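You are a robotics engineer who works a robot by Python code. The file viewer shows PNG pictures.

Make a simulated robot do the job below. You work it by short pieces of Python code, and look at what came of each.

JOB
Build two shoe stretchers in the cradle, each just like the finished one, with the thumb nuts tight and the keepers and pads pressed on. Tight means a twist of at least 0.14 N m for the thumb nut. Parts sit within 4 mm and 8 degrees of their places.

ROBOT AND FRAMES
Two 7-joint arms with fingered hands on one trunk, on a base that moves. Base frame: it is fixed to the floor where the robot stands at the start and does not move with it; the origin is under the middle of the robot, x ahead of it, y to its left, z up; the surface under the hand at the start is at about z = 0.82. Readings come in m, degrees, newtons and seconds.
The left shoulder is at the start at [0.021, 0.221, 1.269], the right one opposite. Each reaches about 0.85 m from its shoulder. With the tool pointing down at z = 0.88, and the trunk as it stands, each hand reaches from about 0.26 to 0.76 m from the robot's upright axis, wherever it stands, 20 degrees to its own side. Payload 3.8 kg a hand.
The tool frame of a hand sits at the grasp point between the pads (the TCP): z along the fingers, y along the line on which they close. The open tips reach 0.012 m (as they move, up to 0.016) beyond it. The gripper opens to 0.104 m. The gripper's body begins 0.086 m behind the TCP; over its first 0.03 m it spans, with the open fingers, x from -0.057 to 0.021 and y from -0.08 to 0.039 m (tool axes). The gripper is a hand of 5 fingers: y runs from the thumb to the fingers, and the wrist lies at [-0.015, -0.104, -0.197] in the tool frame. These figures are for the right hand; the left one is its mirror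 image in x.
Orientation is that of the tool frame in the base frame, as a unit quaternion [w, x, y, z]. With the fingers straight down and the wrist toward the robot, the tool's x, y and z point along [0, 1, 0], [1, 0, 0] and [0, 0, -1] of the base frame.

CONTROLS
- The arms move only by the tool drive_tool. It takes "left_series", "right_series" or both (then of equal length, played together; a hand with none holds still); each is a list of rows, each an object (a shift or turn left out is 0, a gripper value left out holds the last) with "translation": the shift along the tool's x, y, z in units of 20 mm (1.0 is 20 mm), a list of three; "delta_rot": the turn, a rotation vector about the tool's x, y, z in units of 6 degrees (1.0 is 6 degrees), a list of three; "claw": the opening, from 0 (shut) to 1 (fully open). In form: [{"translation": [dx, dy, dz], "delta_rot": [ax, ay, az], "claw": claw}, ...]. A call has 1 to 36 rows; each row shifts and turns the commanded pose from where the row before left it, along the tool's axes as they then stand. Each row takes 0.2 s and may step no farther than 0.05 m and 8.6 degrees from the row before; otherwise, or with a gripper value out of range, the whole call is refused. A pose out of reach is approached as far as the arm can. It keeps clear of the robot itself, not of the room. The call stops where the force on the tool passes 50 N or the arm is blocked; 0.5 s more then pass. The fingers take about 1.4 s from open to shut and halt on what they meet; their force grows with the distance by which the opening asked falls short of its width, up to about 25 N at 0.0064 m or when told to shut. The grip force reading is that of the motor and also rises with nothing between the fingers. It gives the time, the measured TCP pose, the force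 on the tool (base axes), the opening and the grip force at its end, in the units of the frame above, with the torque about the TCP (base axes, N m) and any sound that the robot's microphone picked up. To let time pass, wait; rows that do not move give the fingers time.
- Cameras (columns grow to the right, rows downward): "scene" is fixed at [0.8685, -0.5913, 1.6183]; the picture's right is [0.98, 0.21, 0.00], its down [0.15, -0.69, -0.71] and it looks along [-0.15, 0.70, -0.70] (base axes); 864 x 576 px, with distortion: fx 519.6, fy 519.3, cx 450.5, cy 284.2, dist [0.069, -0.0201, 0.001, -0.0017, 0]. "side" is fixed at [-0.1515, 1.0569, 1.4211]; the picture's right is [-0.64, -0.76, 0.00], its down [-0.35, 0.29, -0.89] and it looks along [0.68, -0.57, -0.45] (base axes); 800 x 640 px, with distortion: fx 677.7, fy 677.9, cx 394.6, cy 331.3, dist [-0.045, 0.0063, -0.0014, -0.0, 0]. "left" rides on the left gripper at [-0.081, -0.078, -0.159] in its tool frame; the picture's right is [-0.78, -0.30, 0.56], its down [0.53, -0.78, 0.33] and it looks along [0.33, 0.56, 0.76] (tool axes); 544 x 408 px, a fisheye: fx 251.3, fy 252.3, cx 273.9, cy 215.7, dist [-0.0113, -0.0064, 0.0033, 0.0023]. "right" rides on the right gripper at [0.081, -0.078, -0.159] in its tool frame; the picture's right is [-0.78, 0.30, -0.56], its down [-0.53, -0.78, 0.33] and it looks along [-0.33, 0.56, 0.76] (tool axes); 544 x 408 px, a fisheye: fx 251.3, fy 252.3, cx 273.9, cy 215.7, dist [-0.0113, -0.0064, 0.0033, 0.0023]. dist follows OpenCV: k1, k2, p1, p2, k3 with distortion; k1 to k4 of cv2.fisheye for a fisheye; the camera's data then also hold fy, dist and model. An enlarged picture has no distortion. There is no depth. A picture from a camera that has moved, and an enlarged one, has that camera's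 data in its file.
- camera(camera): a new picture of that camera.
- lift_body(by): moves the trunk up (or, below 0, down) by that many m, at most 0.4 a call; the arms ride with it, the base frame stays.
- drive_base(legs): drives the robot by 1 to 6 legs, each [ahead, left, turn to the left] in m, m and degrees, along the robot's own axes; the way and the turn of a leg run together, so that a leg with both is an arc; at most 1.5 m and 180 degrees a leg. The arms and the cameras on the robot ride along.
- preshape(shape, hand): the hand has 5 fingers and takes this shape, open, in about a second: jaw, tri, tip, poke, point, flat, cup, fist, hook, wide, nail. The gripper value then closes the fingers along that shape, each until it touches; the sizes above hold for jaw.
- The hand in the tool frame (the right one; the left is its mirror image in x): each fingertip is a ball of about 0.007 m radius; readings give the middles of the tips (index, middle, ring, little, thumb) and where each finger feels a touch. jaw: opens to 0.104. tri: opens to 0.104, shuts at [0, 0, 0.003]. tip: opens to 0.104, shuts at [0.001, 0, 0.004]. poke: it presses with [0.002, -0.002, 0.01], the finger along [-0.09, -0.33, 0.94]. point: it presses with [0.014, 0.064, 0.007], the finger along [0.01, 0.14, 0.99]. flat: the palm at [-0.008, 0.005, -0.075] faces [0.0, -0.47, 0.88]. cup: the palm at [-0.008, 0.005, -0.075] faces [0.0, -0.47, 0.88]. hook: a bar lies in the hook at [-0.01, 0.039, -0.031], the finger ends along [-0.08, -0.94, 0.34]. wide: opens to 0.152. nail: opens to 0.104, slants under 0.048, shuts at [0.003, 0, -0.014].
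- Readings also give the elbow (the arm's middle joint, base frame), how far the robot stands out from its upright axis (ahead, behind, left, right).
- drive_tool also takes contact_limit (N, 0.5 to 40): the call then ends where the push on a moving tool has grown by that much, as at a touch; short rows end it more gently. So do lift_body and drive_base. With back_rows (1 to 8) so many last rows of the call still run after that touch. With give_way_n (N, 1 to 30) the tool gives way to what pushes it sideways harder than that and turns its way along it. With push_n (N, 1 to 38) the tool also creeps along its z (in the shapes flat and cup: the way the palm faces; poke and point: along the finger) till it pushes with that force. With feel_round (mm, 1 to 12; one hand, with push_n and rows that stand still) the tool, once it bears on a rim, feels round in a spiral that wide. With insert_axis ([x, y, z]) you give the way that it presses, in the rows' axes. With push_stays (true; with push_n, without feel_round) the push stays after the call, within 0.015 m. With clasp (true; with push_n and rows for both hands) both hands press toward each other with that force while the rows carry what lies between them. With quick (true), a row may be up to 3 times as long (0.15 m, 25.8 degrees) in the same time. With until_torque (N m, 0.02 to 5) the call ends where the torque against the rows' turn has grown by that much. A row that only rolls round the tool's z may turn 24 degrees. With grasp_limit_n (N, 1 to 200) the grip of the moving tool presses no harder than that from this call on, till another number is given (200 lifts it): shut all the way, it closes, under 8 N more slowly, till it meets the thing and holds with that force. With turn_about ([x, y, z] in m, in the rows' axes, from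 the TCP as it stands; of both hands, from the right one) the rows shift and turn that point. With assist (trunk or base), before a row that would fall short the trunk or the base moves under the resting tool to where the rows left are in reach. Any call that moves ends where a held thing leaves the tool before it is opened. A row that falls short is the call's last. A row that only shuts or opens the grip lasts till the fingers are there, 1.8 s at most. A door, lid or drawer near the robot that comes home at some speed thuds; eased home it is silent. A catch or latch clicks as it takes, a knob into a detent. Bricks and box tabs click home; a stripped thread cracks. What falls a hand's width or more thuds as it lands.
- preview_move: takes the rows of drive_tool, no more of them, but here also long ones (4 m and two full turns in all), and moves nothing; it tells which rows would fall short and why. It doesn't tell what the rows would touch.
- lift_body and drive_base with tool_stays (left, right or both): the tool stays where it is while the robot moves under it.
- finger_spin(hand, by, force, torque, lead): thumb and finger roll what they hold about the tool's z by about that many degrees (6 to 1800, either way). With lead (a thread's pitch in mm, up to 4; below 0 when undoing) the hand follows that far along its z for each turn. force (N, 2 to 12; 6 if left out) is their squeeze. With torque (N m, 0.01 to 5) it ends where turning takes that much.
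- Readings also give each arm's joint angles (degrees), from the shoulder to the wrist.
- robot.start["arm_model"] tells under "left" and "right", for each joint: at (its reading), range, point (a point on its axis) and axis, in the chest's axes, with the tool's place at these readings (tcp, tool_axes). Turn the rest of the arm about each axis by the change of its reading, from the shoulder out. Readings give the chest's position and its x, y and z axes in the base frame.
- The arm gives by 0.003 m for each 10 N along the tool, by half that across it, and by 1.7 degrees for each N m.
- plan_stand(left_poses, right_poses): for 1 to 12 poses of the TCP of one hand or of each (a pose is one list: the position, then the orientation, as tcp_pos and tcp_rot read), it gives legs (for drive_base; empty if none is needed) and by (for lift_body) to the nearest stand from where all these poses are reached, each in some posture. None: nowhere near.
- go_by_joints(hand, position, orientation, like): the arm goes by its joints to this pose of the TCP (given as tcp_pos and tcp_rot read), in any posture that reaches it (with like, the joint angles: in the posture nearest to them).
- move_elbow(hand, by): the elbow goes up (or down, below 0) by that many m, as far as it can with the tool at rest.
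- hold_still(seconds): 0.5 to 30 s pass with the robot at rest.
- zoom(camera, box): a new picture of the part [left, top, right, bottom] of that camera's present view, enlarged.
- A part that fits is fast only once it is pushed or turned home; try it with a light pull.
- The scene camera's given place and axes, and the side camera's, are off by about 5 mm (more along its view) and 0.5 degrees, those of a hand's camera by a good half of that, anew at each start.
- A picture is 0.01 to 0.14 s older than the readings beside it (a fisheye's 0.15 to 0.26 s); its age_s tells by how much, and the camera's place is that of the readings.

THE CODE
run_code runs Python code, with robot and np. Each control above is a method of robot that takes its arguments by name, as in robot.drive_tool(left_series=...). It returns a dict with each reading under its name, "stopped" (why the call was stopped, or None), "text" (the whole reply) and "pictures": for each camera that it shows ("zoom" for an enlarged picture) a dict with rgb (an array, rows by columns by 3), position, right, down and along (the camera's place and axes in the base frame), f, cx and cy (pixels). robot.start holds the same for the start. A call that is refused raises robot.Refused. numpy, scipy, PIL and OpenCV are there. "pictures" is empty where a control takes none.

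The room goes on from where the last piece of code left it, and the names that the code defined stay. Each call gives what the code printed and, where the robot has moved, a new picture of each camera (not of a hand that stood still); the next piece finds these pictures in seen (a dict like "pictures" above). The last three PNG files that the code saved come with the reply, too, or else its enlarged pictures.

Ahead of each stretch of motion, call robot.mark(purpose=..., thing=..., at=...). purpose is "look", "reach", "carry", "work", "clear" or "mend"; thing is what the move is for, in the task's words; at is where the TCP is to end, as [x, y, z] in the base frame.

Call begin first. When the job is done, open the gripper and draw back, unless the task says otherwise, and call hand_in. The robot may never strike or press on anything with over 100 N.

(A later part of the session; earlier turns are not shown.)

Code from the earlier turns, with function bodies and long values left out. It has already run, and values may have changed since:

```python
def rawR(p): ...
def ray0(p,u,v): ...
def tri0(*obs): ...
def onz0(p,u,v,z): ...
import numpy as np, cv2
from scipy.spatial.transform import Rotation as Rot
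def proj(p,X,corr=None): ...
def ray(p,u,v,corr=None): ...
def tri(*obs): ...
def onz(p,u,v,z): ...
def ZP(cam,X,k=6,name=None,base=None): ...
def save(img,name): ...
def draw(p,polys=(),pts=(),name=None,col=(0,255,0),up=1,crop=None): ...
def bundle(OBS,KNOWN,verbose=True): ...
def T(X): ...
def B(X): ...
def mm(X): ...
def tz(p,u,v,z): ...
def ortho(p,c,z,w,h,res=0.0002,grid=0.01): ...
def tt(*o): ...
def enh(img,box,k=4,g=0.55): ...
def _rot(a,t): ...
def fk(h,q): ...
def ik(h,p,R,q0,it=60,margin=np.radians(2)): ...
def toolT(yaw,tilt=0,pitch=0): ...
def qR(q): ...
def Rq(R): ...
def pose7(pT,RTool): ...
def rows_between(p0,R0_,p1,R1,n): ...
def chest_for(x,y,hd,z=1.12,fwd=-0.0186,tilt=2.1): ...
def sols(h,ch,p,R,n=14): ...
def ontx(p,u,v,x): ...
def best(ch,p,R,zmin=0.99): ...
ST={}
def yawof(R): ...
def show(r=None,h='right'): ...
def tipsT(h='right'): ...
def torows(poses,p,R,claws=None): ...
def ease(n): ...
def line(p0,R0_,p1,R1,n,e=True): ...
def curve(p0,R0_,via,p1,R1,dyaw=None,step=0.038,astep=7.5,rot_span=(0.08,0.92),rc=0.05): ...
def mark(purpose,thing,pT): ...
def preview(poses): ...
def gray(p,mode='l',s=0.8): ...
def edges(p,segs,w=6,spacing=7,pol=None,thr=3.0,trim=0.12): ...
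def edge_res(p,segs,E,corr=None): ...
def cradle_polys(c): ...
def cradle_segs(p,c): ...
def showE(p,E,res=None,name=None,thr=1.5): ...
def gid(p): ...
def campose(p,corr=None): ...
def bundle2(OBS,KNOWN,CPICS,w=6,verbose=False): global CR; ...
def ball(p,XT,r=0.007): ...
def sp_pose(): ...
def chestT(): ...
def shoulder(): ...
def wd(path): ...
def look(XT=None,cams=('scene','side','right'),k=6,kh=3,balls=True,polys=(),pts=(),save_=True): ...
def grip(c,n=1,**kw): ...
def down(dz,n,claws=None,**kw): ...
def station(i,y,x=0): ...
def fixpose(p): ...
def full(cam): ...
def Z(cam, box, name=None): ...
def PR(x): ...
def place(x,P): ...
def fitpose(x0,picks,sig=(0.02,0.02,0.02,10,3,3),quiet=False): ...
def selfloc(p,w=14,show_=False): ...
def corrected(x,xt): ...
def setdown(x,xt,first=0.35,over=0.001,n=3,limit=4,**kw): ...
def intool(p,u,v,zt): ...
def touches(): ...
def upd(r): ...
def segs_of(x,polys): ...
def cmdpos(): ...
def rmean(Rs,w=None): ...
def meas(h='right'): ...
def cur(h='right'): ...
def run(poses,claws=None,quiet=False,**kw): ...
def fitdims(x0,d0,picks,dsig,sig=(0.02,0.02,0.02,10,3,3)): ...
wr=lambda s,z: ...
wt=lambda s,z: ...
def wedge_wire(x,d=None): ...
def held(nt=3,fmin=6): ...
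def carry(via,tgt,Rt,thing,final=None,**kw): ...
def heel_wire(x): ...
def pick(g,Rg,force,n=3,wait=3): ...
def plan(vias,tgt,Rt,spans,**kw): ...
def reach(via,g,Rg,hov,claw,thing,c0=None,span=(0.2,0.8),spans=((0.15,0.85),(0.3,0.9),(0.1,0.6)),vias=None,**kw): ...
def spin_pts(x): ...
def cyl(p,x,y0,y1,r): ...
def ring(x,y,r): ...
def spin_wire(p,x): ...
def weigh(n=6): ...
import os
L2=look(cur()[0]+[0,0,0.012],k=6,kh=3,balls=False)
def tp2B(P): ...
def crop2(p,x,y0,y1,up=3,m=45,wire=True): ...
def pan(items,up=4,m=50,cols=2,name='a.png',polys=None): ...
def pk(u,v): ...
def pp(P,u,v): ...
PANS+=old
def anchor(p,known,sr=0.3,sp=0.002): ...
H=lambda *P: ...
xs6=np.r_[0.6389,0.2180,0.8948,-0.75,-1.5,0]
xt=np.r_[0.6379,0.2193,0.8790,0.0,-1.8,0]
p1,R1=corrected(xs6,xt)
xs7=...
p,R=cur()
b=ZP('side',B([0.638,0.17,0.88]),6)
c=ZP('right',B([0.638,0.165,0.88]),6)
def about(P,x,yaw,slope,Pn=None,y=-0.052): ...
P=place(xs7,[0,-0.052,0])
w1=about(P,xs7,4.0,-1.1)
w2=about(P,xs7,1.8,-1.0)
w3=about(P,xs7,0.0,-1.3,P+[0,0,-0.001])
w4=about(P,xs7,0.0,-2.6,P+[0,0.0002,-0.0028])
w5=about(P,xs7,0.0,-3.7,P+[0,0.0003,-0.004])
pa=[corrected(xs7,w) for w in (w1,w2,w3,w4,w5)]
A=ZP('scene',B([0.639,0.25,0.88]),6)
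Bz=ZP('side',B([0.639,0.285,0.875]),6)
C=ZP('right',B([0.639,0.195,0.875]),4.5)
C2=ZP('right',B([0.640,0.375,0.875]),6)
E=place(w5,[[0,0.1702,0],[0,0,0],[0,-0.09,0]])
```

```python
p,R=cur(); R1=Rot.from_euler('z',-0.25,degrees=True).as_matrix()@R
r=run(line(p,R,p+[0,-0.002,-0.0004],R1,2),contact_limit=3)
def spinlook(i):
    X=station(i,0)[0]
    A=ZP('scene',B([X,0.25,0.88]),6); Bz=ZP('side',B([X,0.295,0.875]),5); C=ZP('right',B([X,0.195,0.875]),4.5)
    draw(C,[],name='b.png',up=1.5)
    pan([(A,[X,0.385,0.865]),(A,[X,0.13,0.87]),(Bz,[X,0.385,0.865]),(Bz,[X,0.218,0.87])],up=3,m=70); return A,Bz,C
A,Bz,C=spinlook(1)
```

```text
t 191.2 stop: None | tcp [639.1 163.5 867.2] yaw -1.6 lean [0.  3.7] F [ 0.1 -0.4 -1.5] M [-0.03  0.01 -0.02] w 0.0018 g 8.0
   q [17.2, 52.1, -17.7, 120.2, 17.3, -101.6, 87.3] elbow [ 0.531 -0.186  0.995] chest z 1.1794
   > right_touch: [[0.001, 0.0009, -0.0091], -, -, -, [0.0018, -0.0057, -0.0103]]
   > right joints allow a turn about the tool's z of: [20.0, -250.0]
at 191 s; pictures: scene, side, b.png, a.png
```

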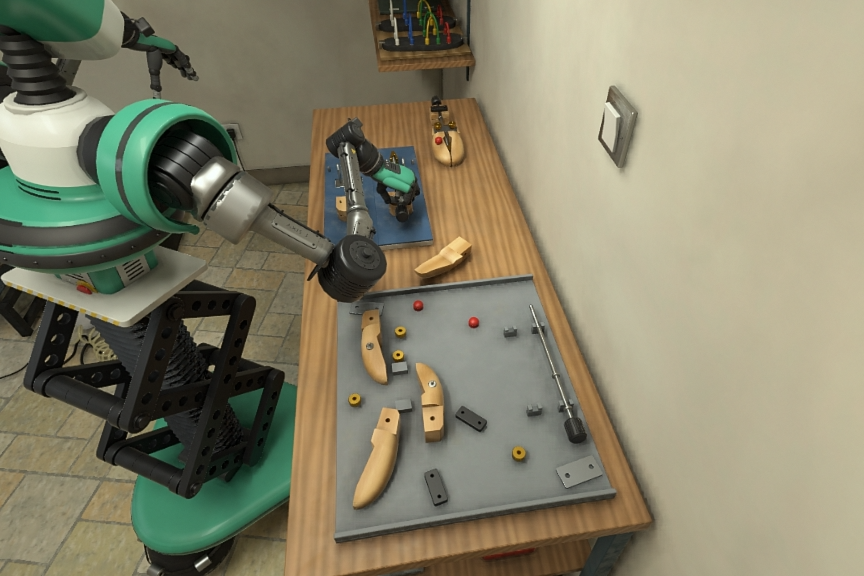

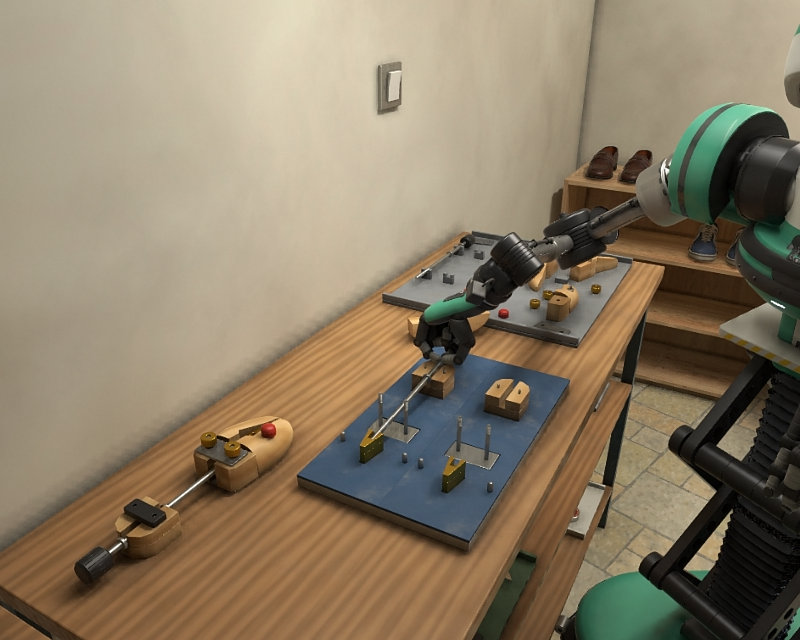

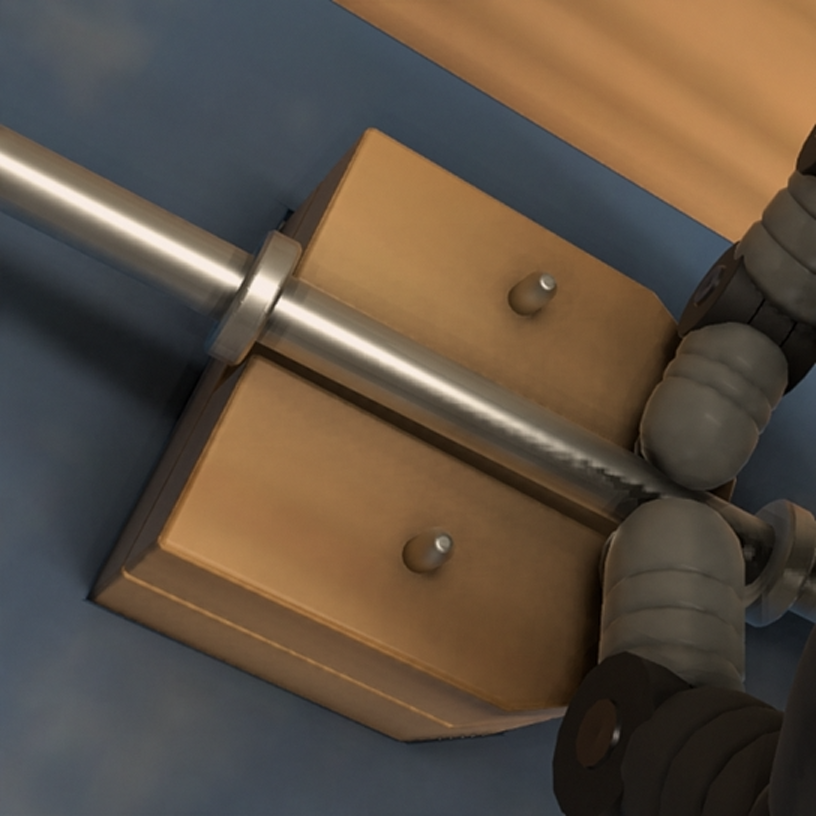

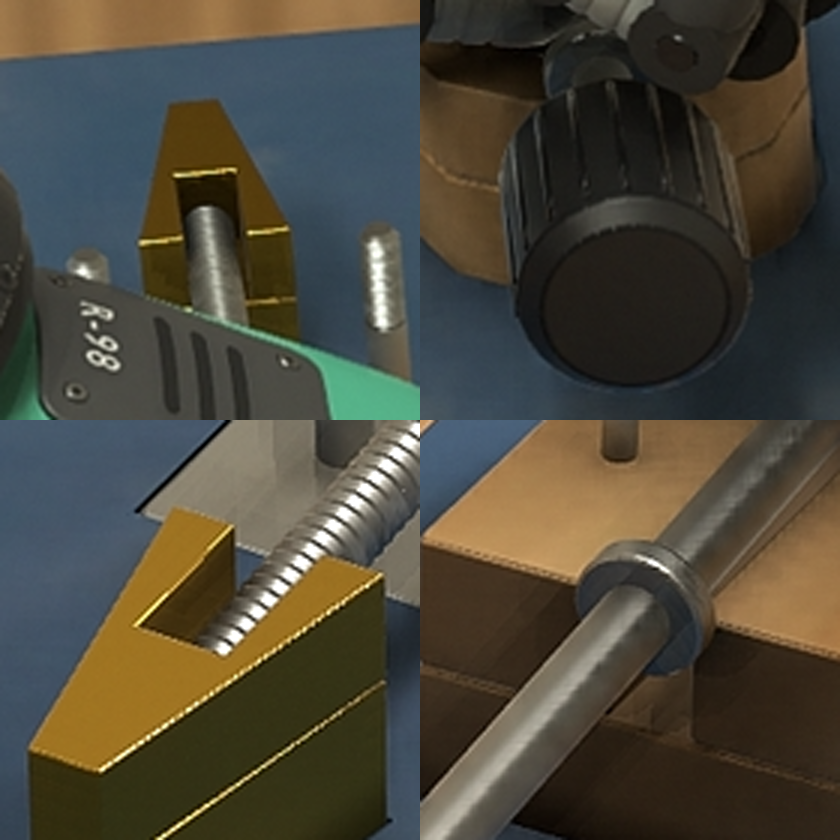

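```python
p,R=cur(); mark('clear','spindle',p+[0,0,0.03])
r=grip(0.19,n=1,quiet=True)
r=run(line(p,R,p+[0,-0.002,0.022],R,2))
A,Bz,C=spinlook(1)
```

```text
t 193.6 stop: None | tcp [638.6 161.2 888.9] yaw -1.6 lean [0.  3.8] F [-0.1 -0.3  0.2] M [-0.02 -0.    0.01] w 0.0192 g 0.0
   q [18.3, 52.7, -15.8, 122.1, 19.2, -104.5, 86.2] elbow [ 0.533 -0.182  1.001] chest z 1.1794
   > right joints allow a turn about the tool's z of: [70.0, -100.0]
at 194 s; pictures: scene, right, side, b.png, a.png
```

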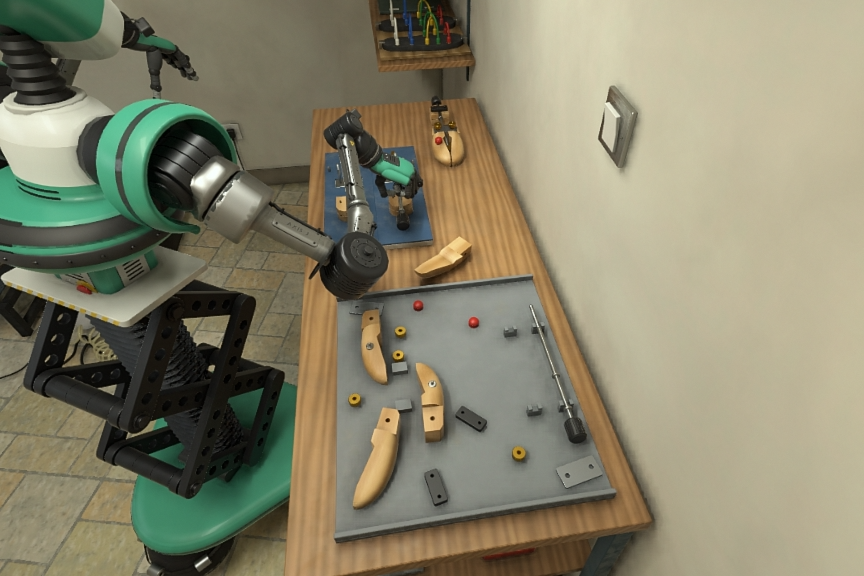

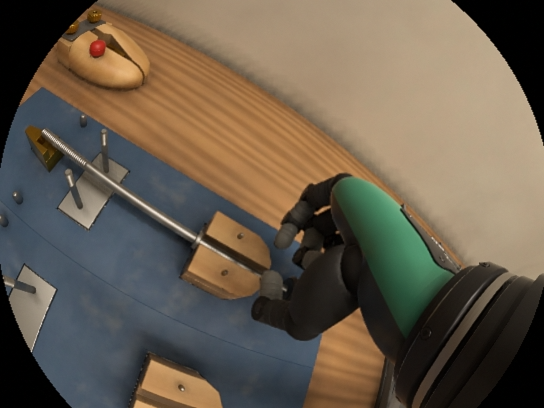

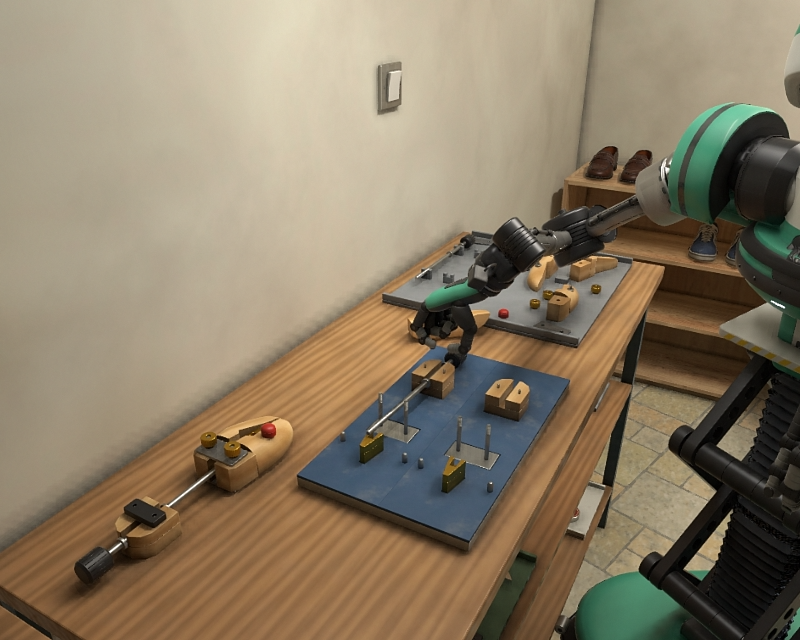

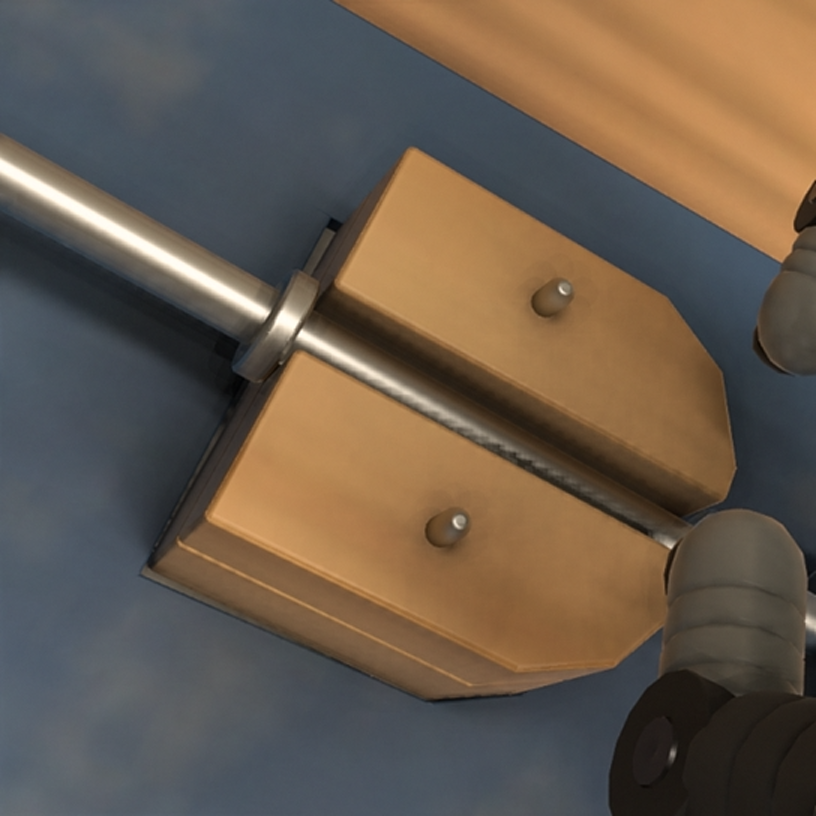

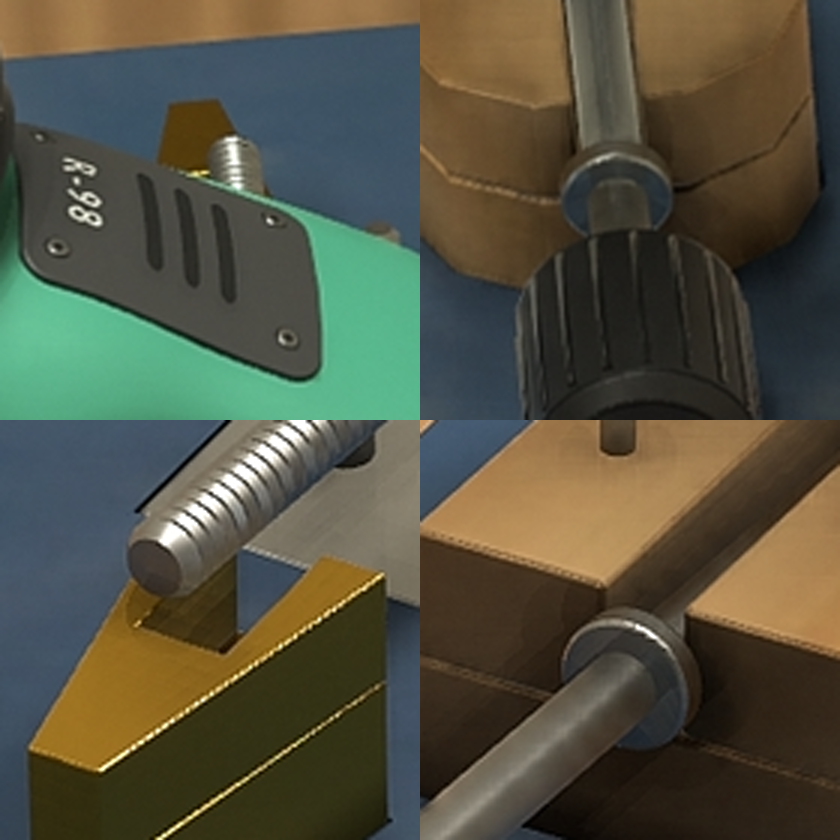

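```python
TIP=0.173
xs8=fitpose([0.639,0.217,0.863,-1,3,0],[pp([0,TIP,0],233,153),pp([0,-0.070,0],616,194),pp([0,TIP,0],153,567),pp([0,0,0],631,677)],sig=(0.03,0.03,0.03,20,10,0.01))
print(mm(place(xs8,[[0,y,0] for y in(TIP,0.068,0,-0.068)])))
print('slot end corners',mm(tz(*pk(135,625),0.8681)),mm(tz(*pk(226,656),0.8681)))
P=place(xs8,[0,0.068,0]); p,R=cur()
Rg=toolT(4,3.0,0); g=P+[-0.0015,0,-0.001]-Rg@[0.0033,0,-0.0135]
pa=curve(p,R,[g+[0,-0.02,0.038]],g,Rg,step=0.025,rc=0.03); preview(pa); print(mm(g),[mm(q[0]).tolist() for q in pa])
```

```text
pose [638.5 216.3 864. ] [-1.19  2.99  0.  ] res [-0.4 -1.5  0.6  1.5 -0.8  1.3  1.  -1.4]
[[642.1 389.1 873. ]
 [639.9 284.2 867.6]
 [638.5 216.3 864. ]
 [637.1 148.4 860.5]]
slot end corners [642.6 391.1 868.1] [632.9 391.2 868.1]
preview(7): every row is in reach
[638.6 281.7 852.9] [[638.6, 174.3, 889.2], [638.6, 194.0, 889.5], [638.6, 217.7, 890.0], [638.6, 242.6, 889.6], [638.6, 264.1, 880.3], [638.6, 275.6, 864.5], [638.6, 281.7, 852.9]]
at 194 s; pictures: scene, side
```

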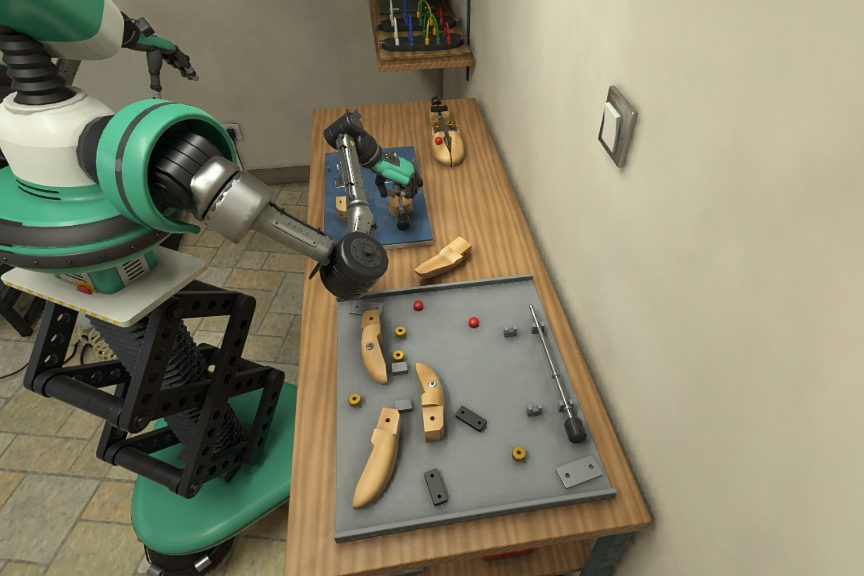

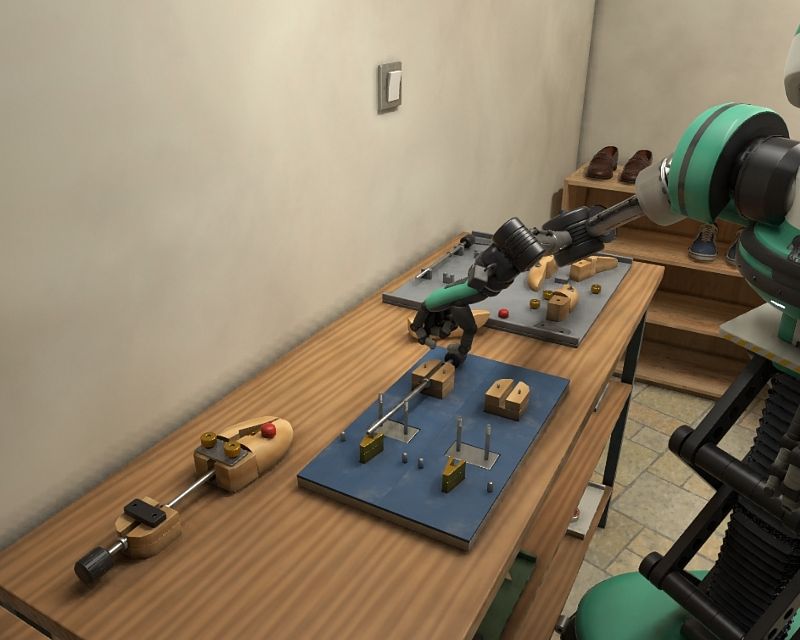

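```python
g2=g.copy(); g2[0]=0.6330
mark('mend','spindle',g2)
r=run(pa,quiet=True); p,R=cur(); print(mm(p))
r=run(line(p,R,g2,Rg,2),contact_limit=2.5)
Bz=ZP('side',B([0.638,0.32,0.87]),5,'a.png'); C=ZP('right',B([0.638,0.33,0.865]),3,'b.png')
```

```text
[639.  282.  852.7]
t 196.5 stop: None | tcp [633.4 281.7 852.6] yaw 4.0 lean [-0.  3.] F [-0.1  0.1  0.1] M [-0.01 -0.03  0.  ] w 0.0192 g 0.1
   q [38.3, 35.3, -33.3, 98.4, 9.1, -98.6, 80.3] elbow [ 0.518 -0.075  0.98 ] chest z 1.1803
   > right joints allow a turn about the tool's z of: [30.0, -200.0]
at 196 s; pictures: scene, right, side, a.png, b.png
```

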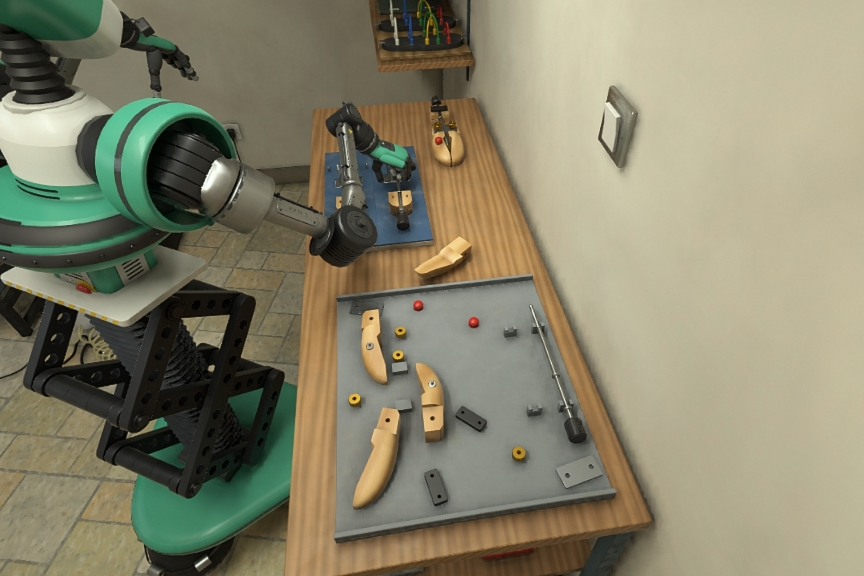

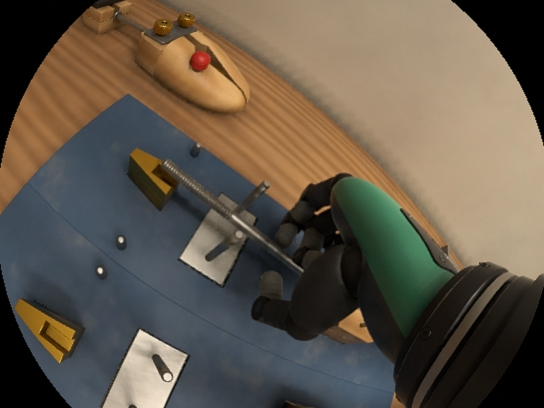

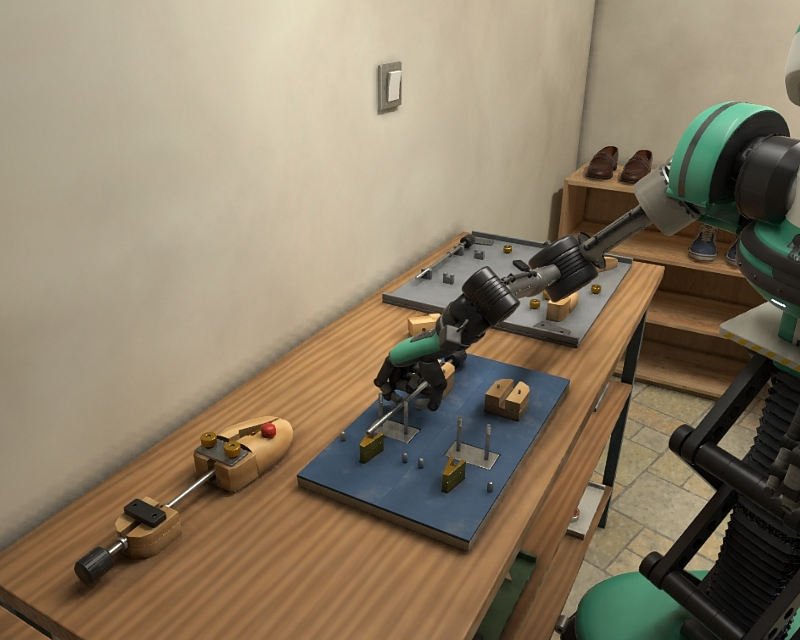

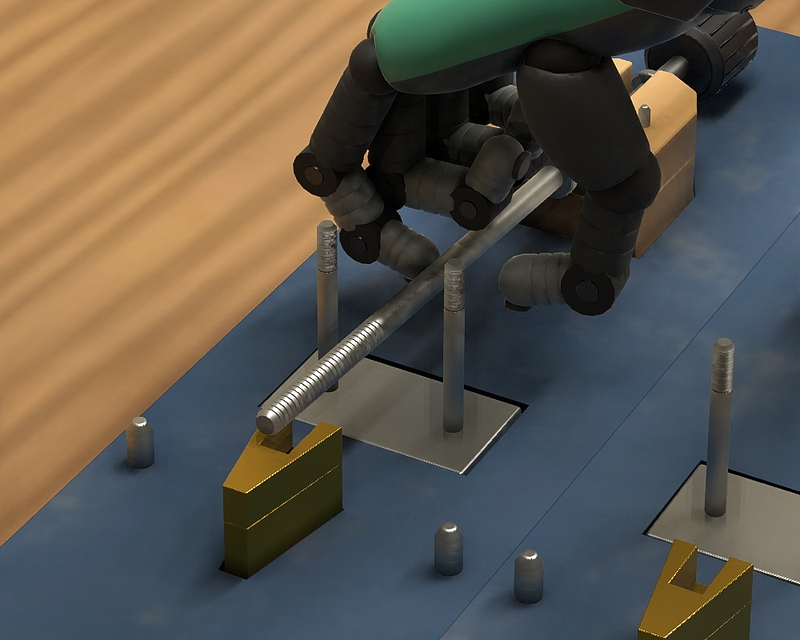

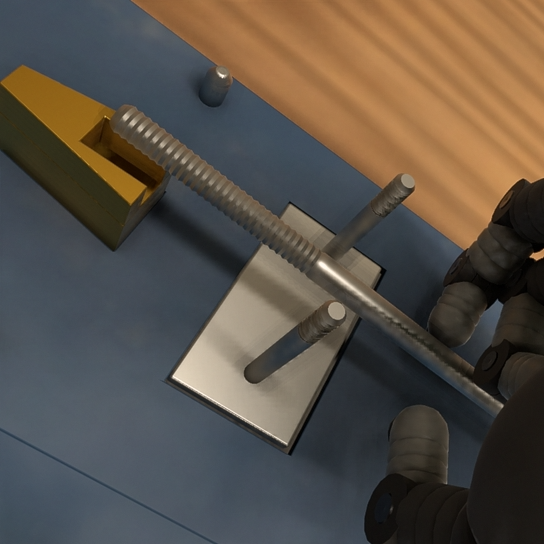

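```python
print(np.round(np.array(ST['right_fingertips'])*1000,1).tolist())
p,R=cur(); r=run(line(p,R,p+[-0.002,0,0],R,2),contact_limit=2.5)
Bz=ZP('side',B([0.638,0.33,0.87]),6,'a.png'); C=ZP('right',B([0.638,0.33,0.865]),3,'b.png')
```

```text
[[2.9, 16.8, -12.8], [-8.4, -3.2, -47.7], [-25.4, -7.2, -54.7], [-36.4, -9.2, -61.2], [2.4, -17.8, -15.5]]
t 197.3 stop: None | tcp [631.6 281.7 852.3] yaw 4.0 lean [-0.1  3. ] F [ 0.1 -0.1 -0.1] M [0.   0.01 0.  ] w 0.0192 g 0.1
   q [38.0, 35.3, -33.4, 98.8, 9.0, -98.9, 80.6] elbow [ 0.52  -0.073  0.979] chest z 1.1803
   > right joints allow a turn about the tool's z of: [30.0, -200.0]
at 197 s; pictures: scene, side, a.png, b.png
```

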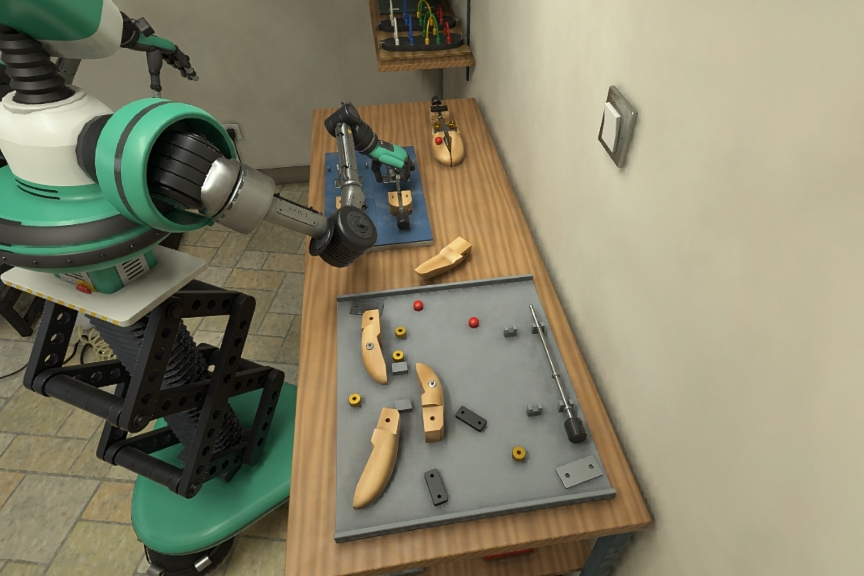

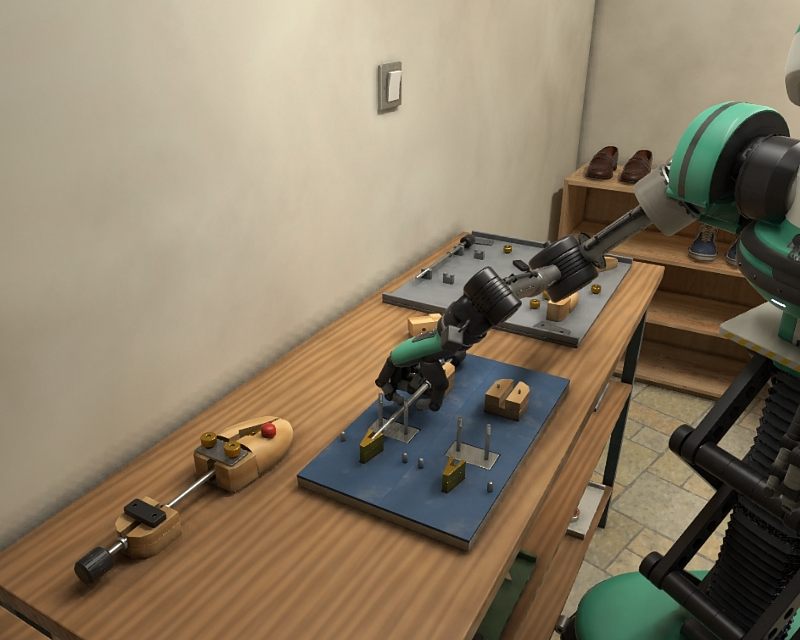

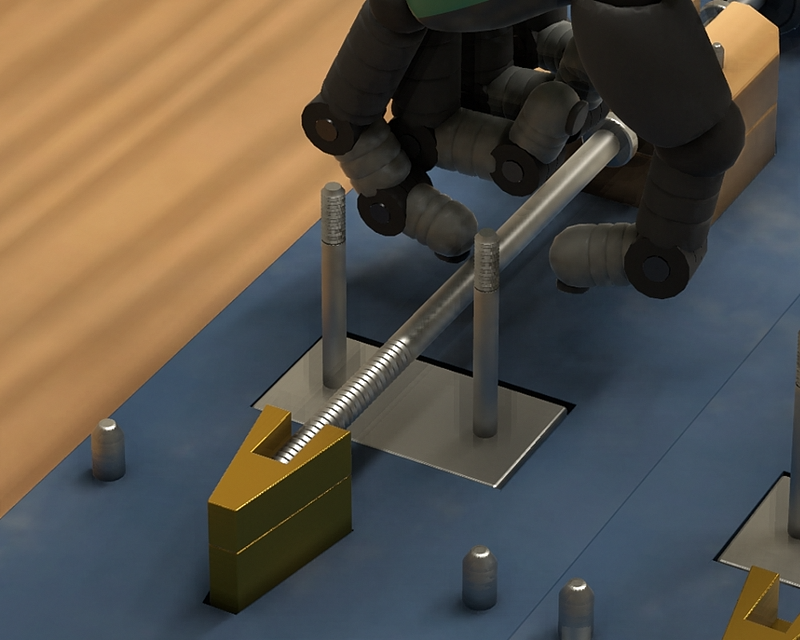

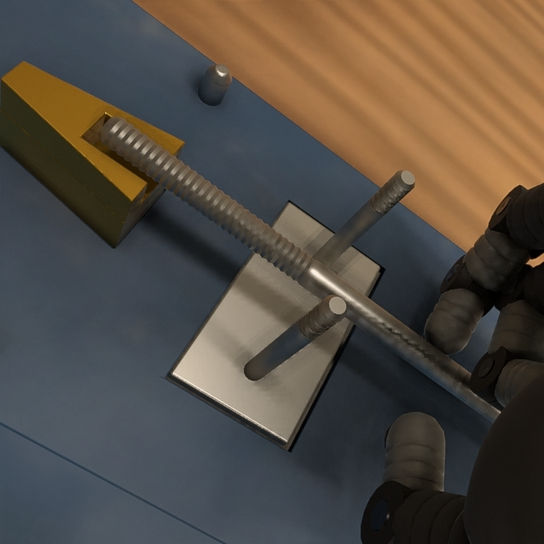

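```python
xe=np.r_[0.866,-0.3629,0.8481,-0.3,0,0]
A=ZP('scene',B([0.866,-0.42,0.848]),6); A2=ZP('scene',B([0.866,-0.22,0.848]),6); Bz=ZP('side',B([0.866,-0.32,0.848]),6)
def spin_wire(p,x): return cyl(p,x,-0.091,TIP,0.004)+[ring(x,y,r) for y,r in [(TIP,0.0028),(0.002,0.0075),(-0.002,0.0075),(-0.066,0.0075),(-0.07,0.0075),(-0.094,0.015),(-0.120,0.015),(-0.123,0.012)]]
E=place(xe,[[0,TIP,0],[0,0,0],[0,-0.06,0],[0,-0.11,0]])
pan([(A2,E[0]),(A,E[1]),(A,E[2]),(Bz,E[0]),(Bz,E[1]),(Bz,E[2])],up=4,m=55,cols=3,polys=lambda p:spin_wire(p,xe))
```

```text
at 197 s; pictures: a.png
```

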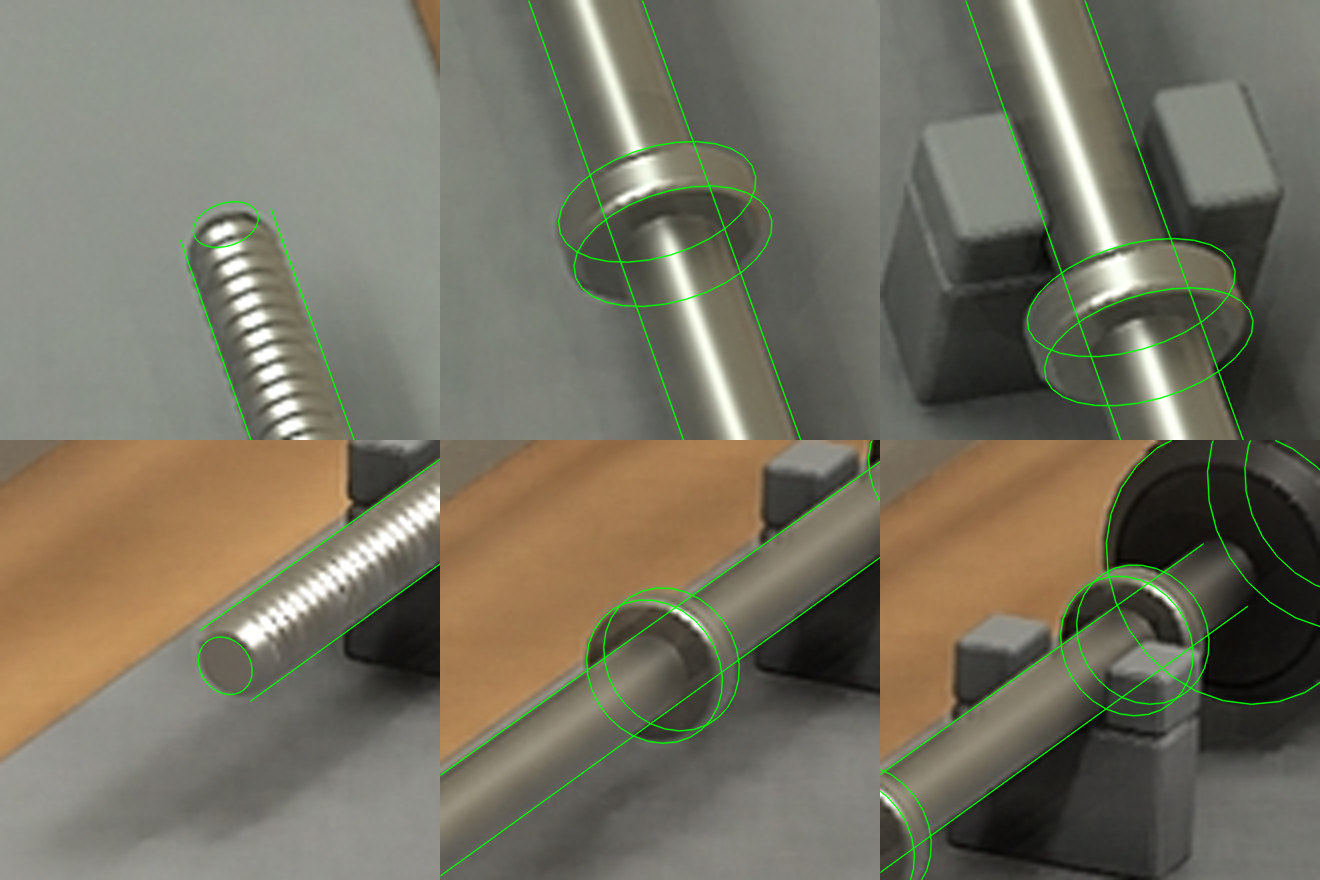

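```python
print(tt(pk(922,125),pk(1165,679))); print(tt(pk(1237,80),pk(956,636)))
xs=xe.copy(); YG=-0.0425
P=place(xs,[0,YG,0]); NP=np.array([0.003,-0.001,-0.0108])
Rg=toolT(0.3,4.0,0); g=P-Rg@NP; print(mm(P),mm(g))
p,R=cur()
hv=g+[0,0,0.016]
path=curve(p,R,[p+[0.004,-0.001,0.012],p+[0.012,-0.01,0.062],[0.76,0.02,0.92],hv+[-0.004,0.012,0.045]],hv,Rg,rc=0.06)
print([mm(q[0]).astype(int).tolist() for q in path]); print(wd(path)); preview(path)
```

```text
(array([ 854.8, -414.5,  850.8]), [0.28, 0.28])
(array([ 878.1, -414.6,  851.2]), [0.5, 0.5])
[ 865.8 -405.4  848.1] [ 866.8 -407.6  837.1]
[[635, 280, 866], [638, 277, 884], [644, 268, 902], [654, 248, 911], [665, 224, 915], [677, 198, 916], [690, 169, 916], [704, 140, 917], [718, 109, 918], [733, 76, 918], [748, 43, 919], [760, 8, 918], [771, -27, 917], [780, -63, 915], [789, -100, 913], [798, -136, 911], [807, -171, 909], [815, -205, 908], [824, -238, 906], [831, -270, 904], [839, -300, 903], [846, -328, 901], [852, -354, 899], [858, -377, 894], [863, -395, 883], [865, -403, 867], [866, -407, 853]]
[0.45 0.44 0.44 0.42 0.41 0.4  0.39 0.38 0.37 0.37 0.37 0.37 0.37 0.38 0.39 0.4  0.41 0.43 0.45 0.47 0.49 0.5  0.52 0.54 0.56 0.57 0.57]
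preview(27): every row is in reach
at 197 s; pictures: scene, side
```

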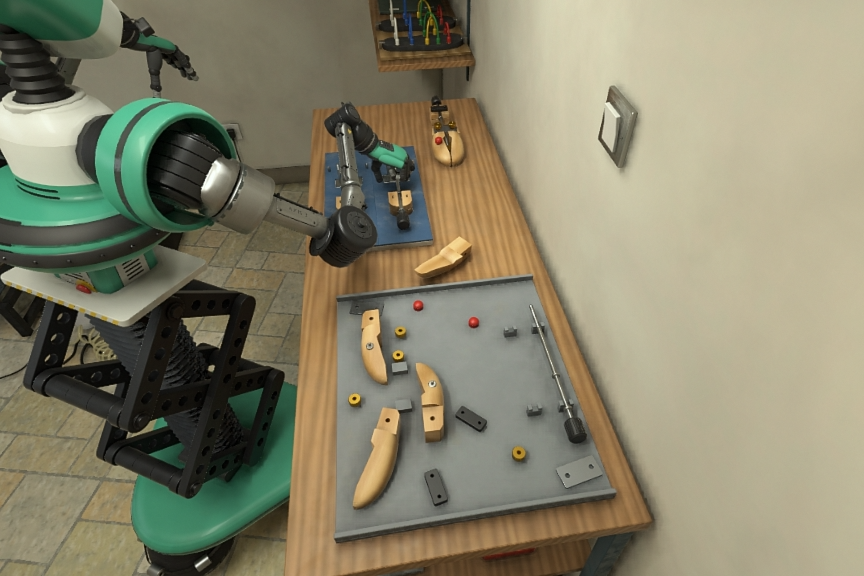

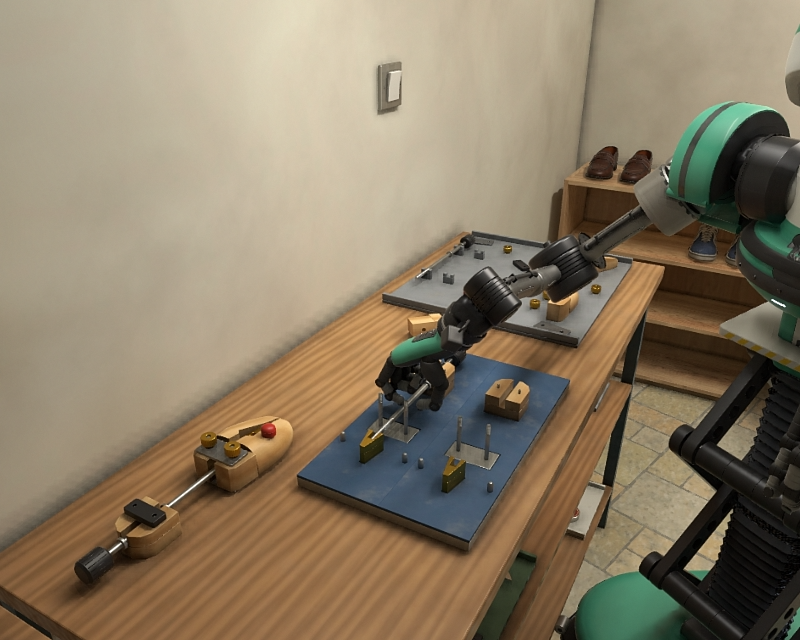

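```python
p0=np.array([0.6573,0.0715,0.8775]); R0_=toolT(50.6,16)
for nm,o1,o2 in [('thumb IP',(524,267),(229,379)),('index DIP',(303,322),(303,147)),('index PIP',(247,260),(355,74)),('middle DIP',(375,245),(340,232))]:
    X,e=tri((L2['side'],*o1),(L2['right'],*o2)); print(nm,mm((T(X)-p0)@R0_),e)
p,R=cur(); ps=p+[0.0035,0,0.001]
path=[(ps,R)]+curve(ps,R,[ps+[0.002,-0.008,0.062],[0.76,0.02,0.92],hv+[-0.004,0.012,0.045]],hv,Rg,rc=0.05)
r=preview(path)
if 'every row' in r['text']:
    mark('reach','spindle',g); r=run(path)
    L=look(P,k=6,kh=4,balls=False,pts=[P,cur()[0]+cur()[1]@NP])
```

```text
thumb IP [  8.  -39.7 -20.9] [0.11, 0.11]
index DIP [  6.9  31.5 -16.3] [0.01, 0.01]
index PIP [  9.4  48.1 -37.6] [0.1, 0.1]
middle DIP [ -2.6   2.8 -33.1] [0.24, 0.24]
preview(28): every row is in reach
t 203.6 stop: None | tcp [ 867.1 -408.5  853.6] yaw 0.3 lean [-0.1  3.9] F [-0.2 -0.3 -0.8] M [-0.02 -0.    0.05] w 0.0192 g 0.0
   q [-31.5, 47.3, 79.4, 58.8, 59.2, -61.7, -16.6] elbow [ 0.45  -0.333  1.033] chest z 1.1804
   > right joints allow a turn about the tool's z of: [100.0, -30.0]
at 204 s; pictures: scene, right, side, a.png, b.png, c.png
```

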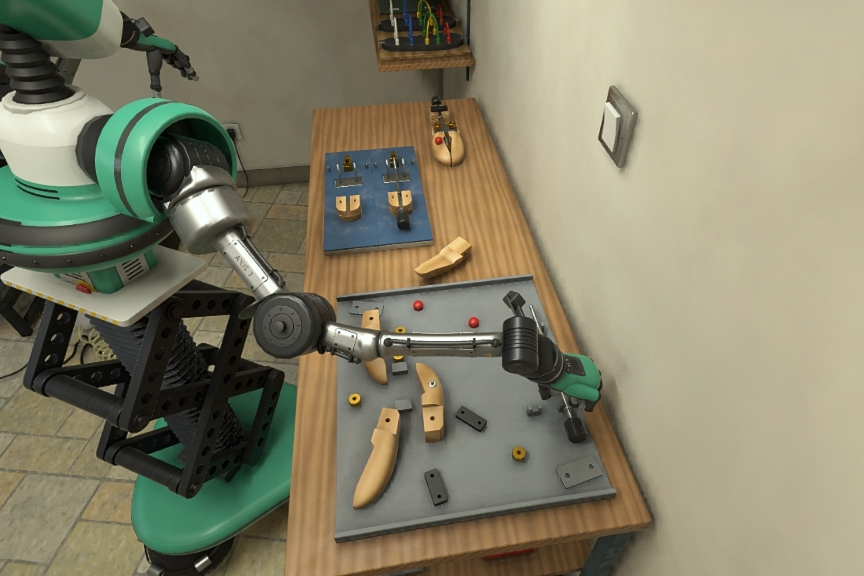

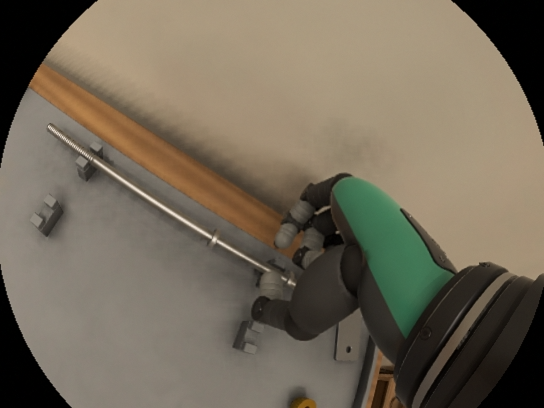

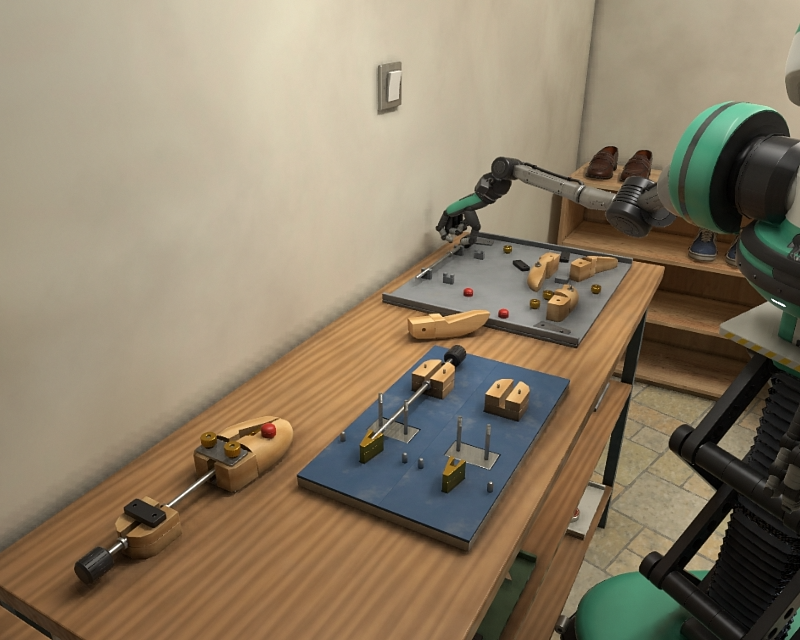

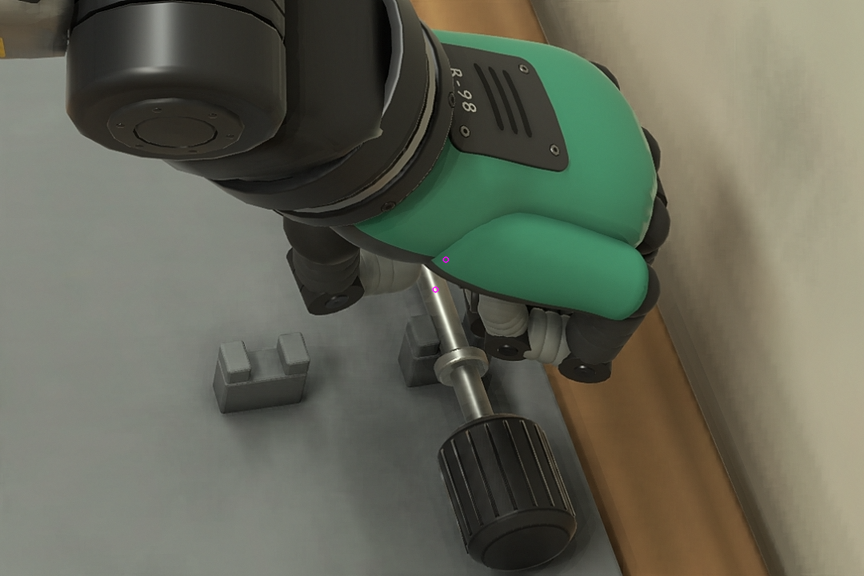

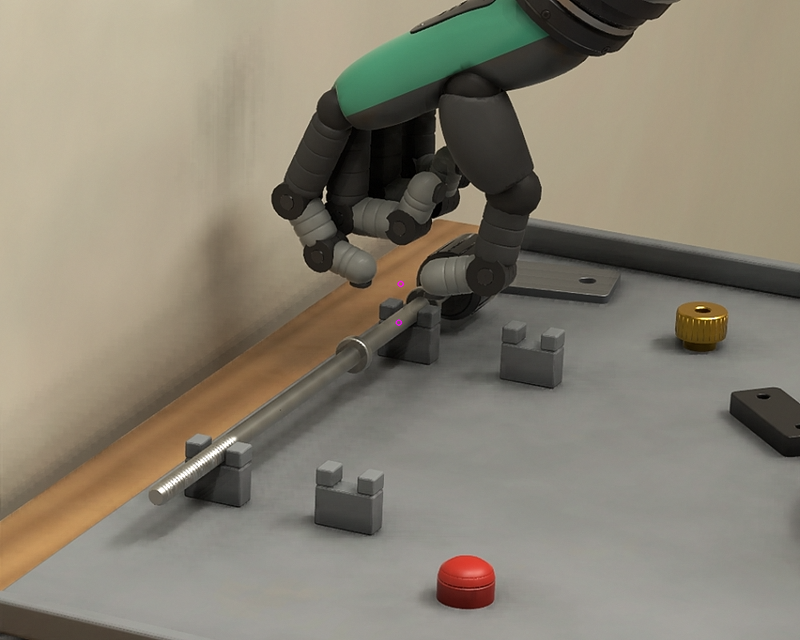

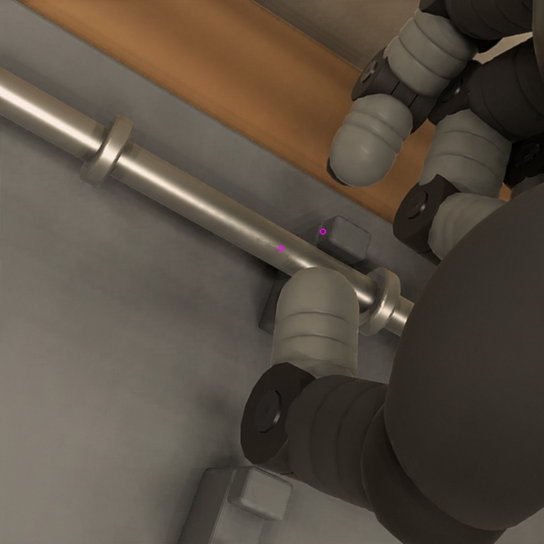

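```python
p,R=cur(); g1=g+[0,0.0003,-0.0012]
r=run(line(p,R,g1,Rg,3),claws=[0.15,0.145,0.145],contact_limit=3)
L=look(P,k=6,kh=5,balls=False,save_=False)
pan([(L['side'],P),(L['scene'],P)],up=5,m=70); draw(L['right'],[],[B(P)],name='b.png',up=1.5);
print(np.round(np.array(ST['right_fingertips'])*1000,1)[[0,4]].tolist())
```

```text
t 204.8 stop: None | tcp [ 867.4 -407.1  836.4] yaw 0.3 lean [-0.  4.] F [0.4 0.1 0. ] M [-0.04  0.01  0.04] w 0.0151 g 0.0
   q [-29.7, 47.0, 77.8, 56.6, 59.5, -59.8, -18.1] elbow [ 0.45  -0.33   1.031] chest z 1.1804
   > right joints allow a turn about the tool's z of: [100.0, -30.0]
[[2.6, 14.8, -14.4], [3.6, -14.8, -14.8]]
at 205 s; pictures: scene, right, side, a.png, b.png
```

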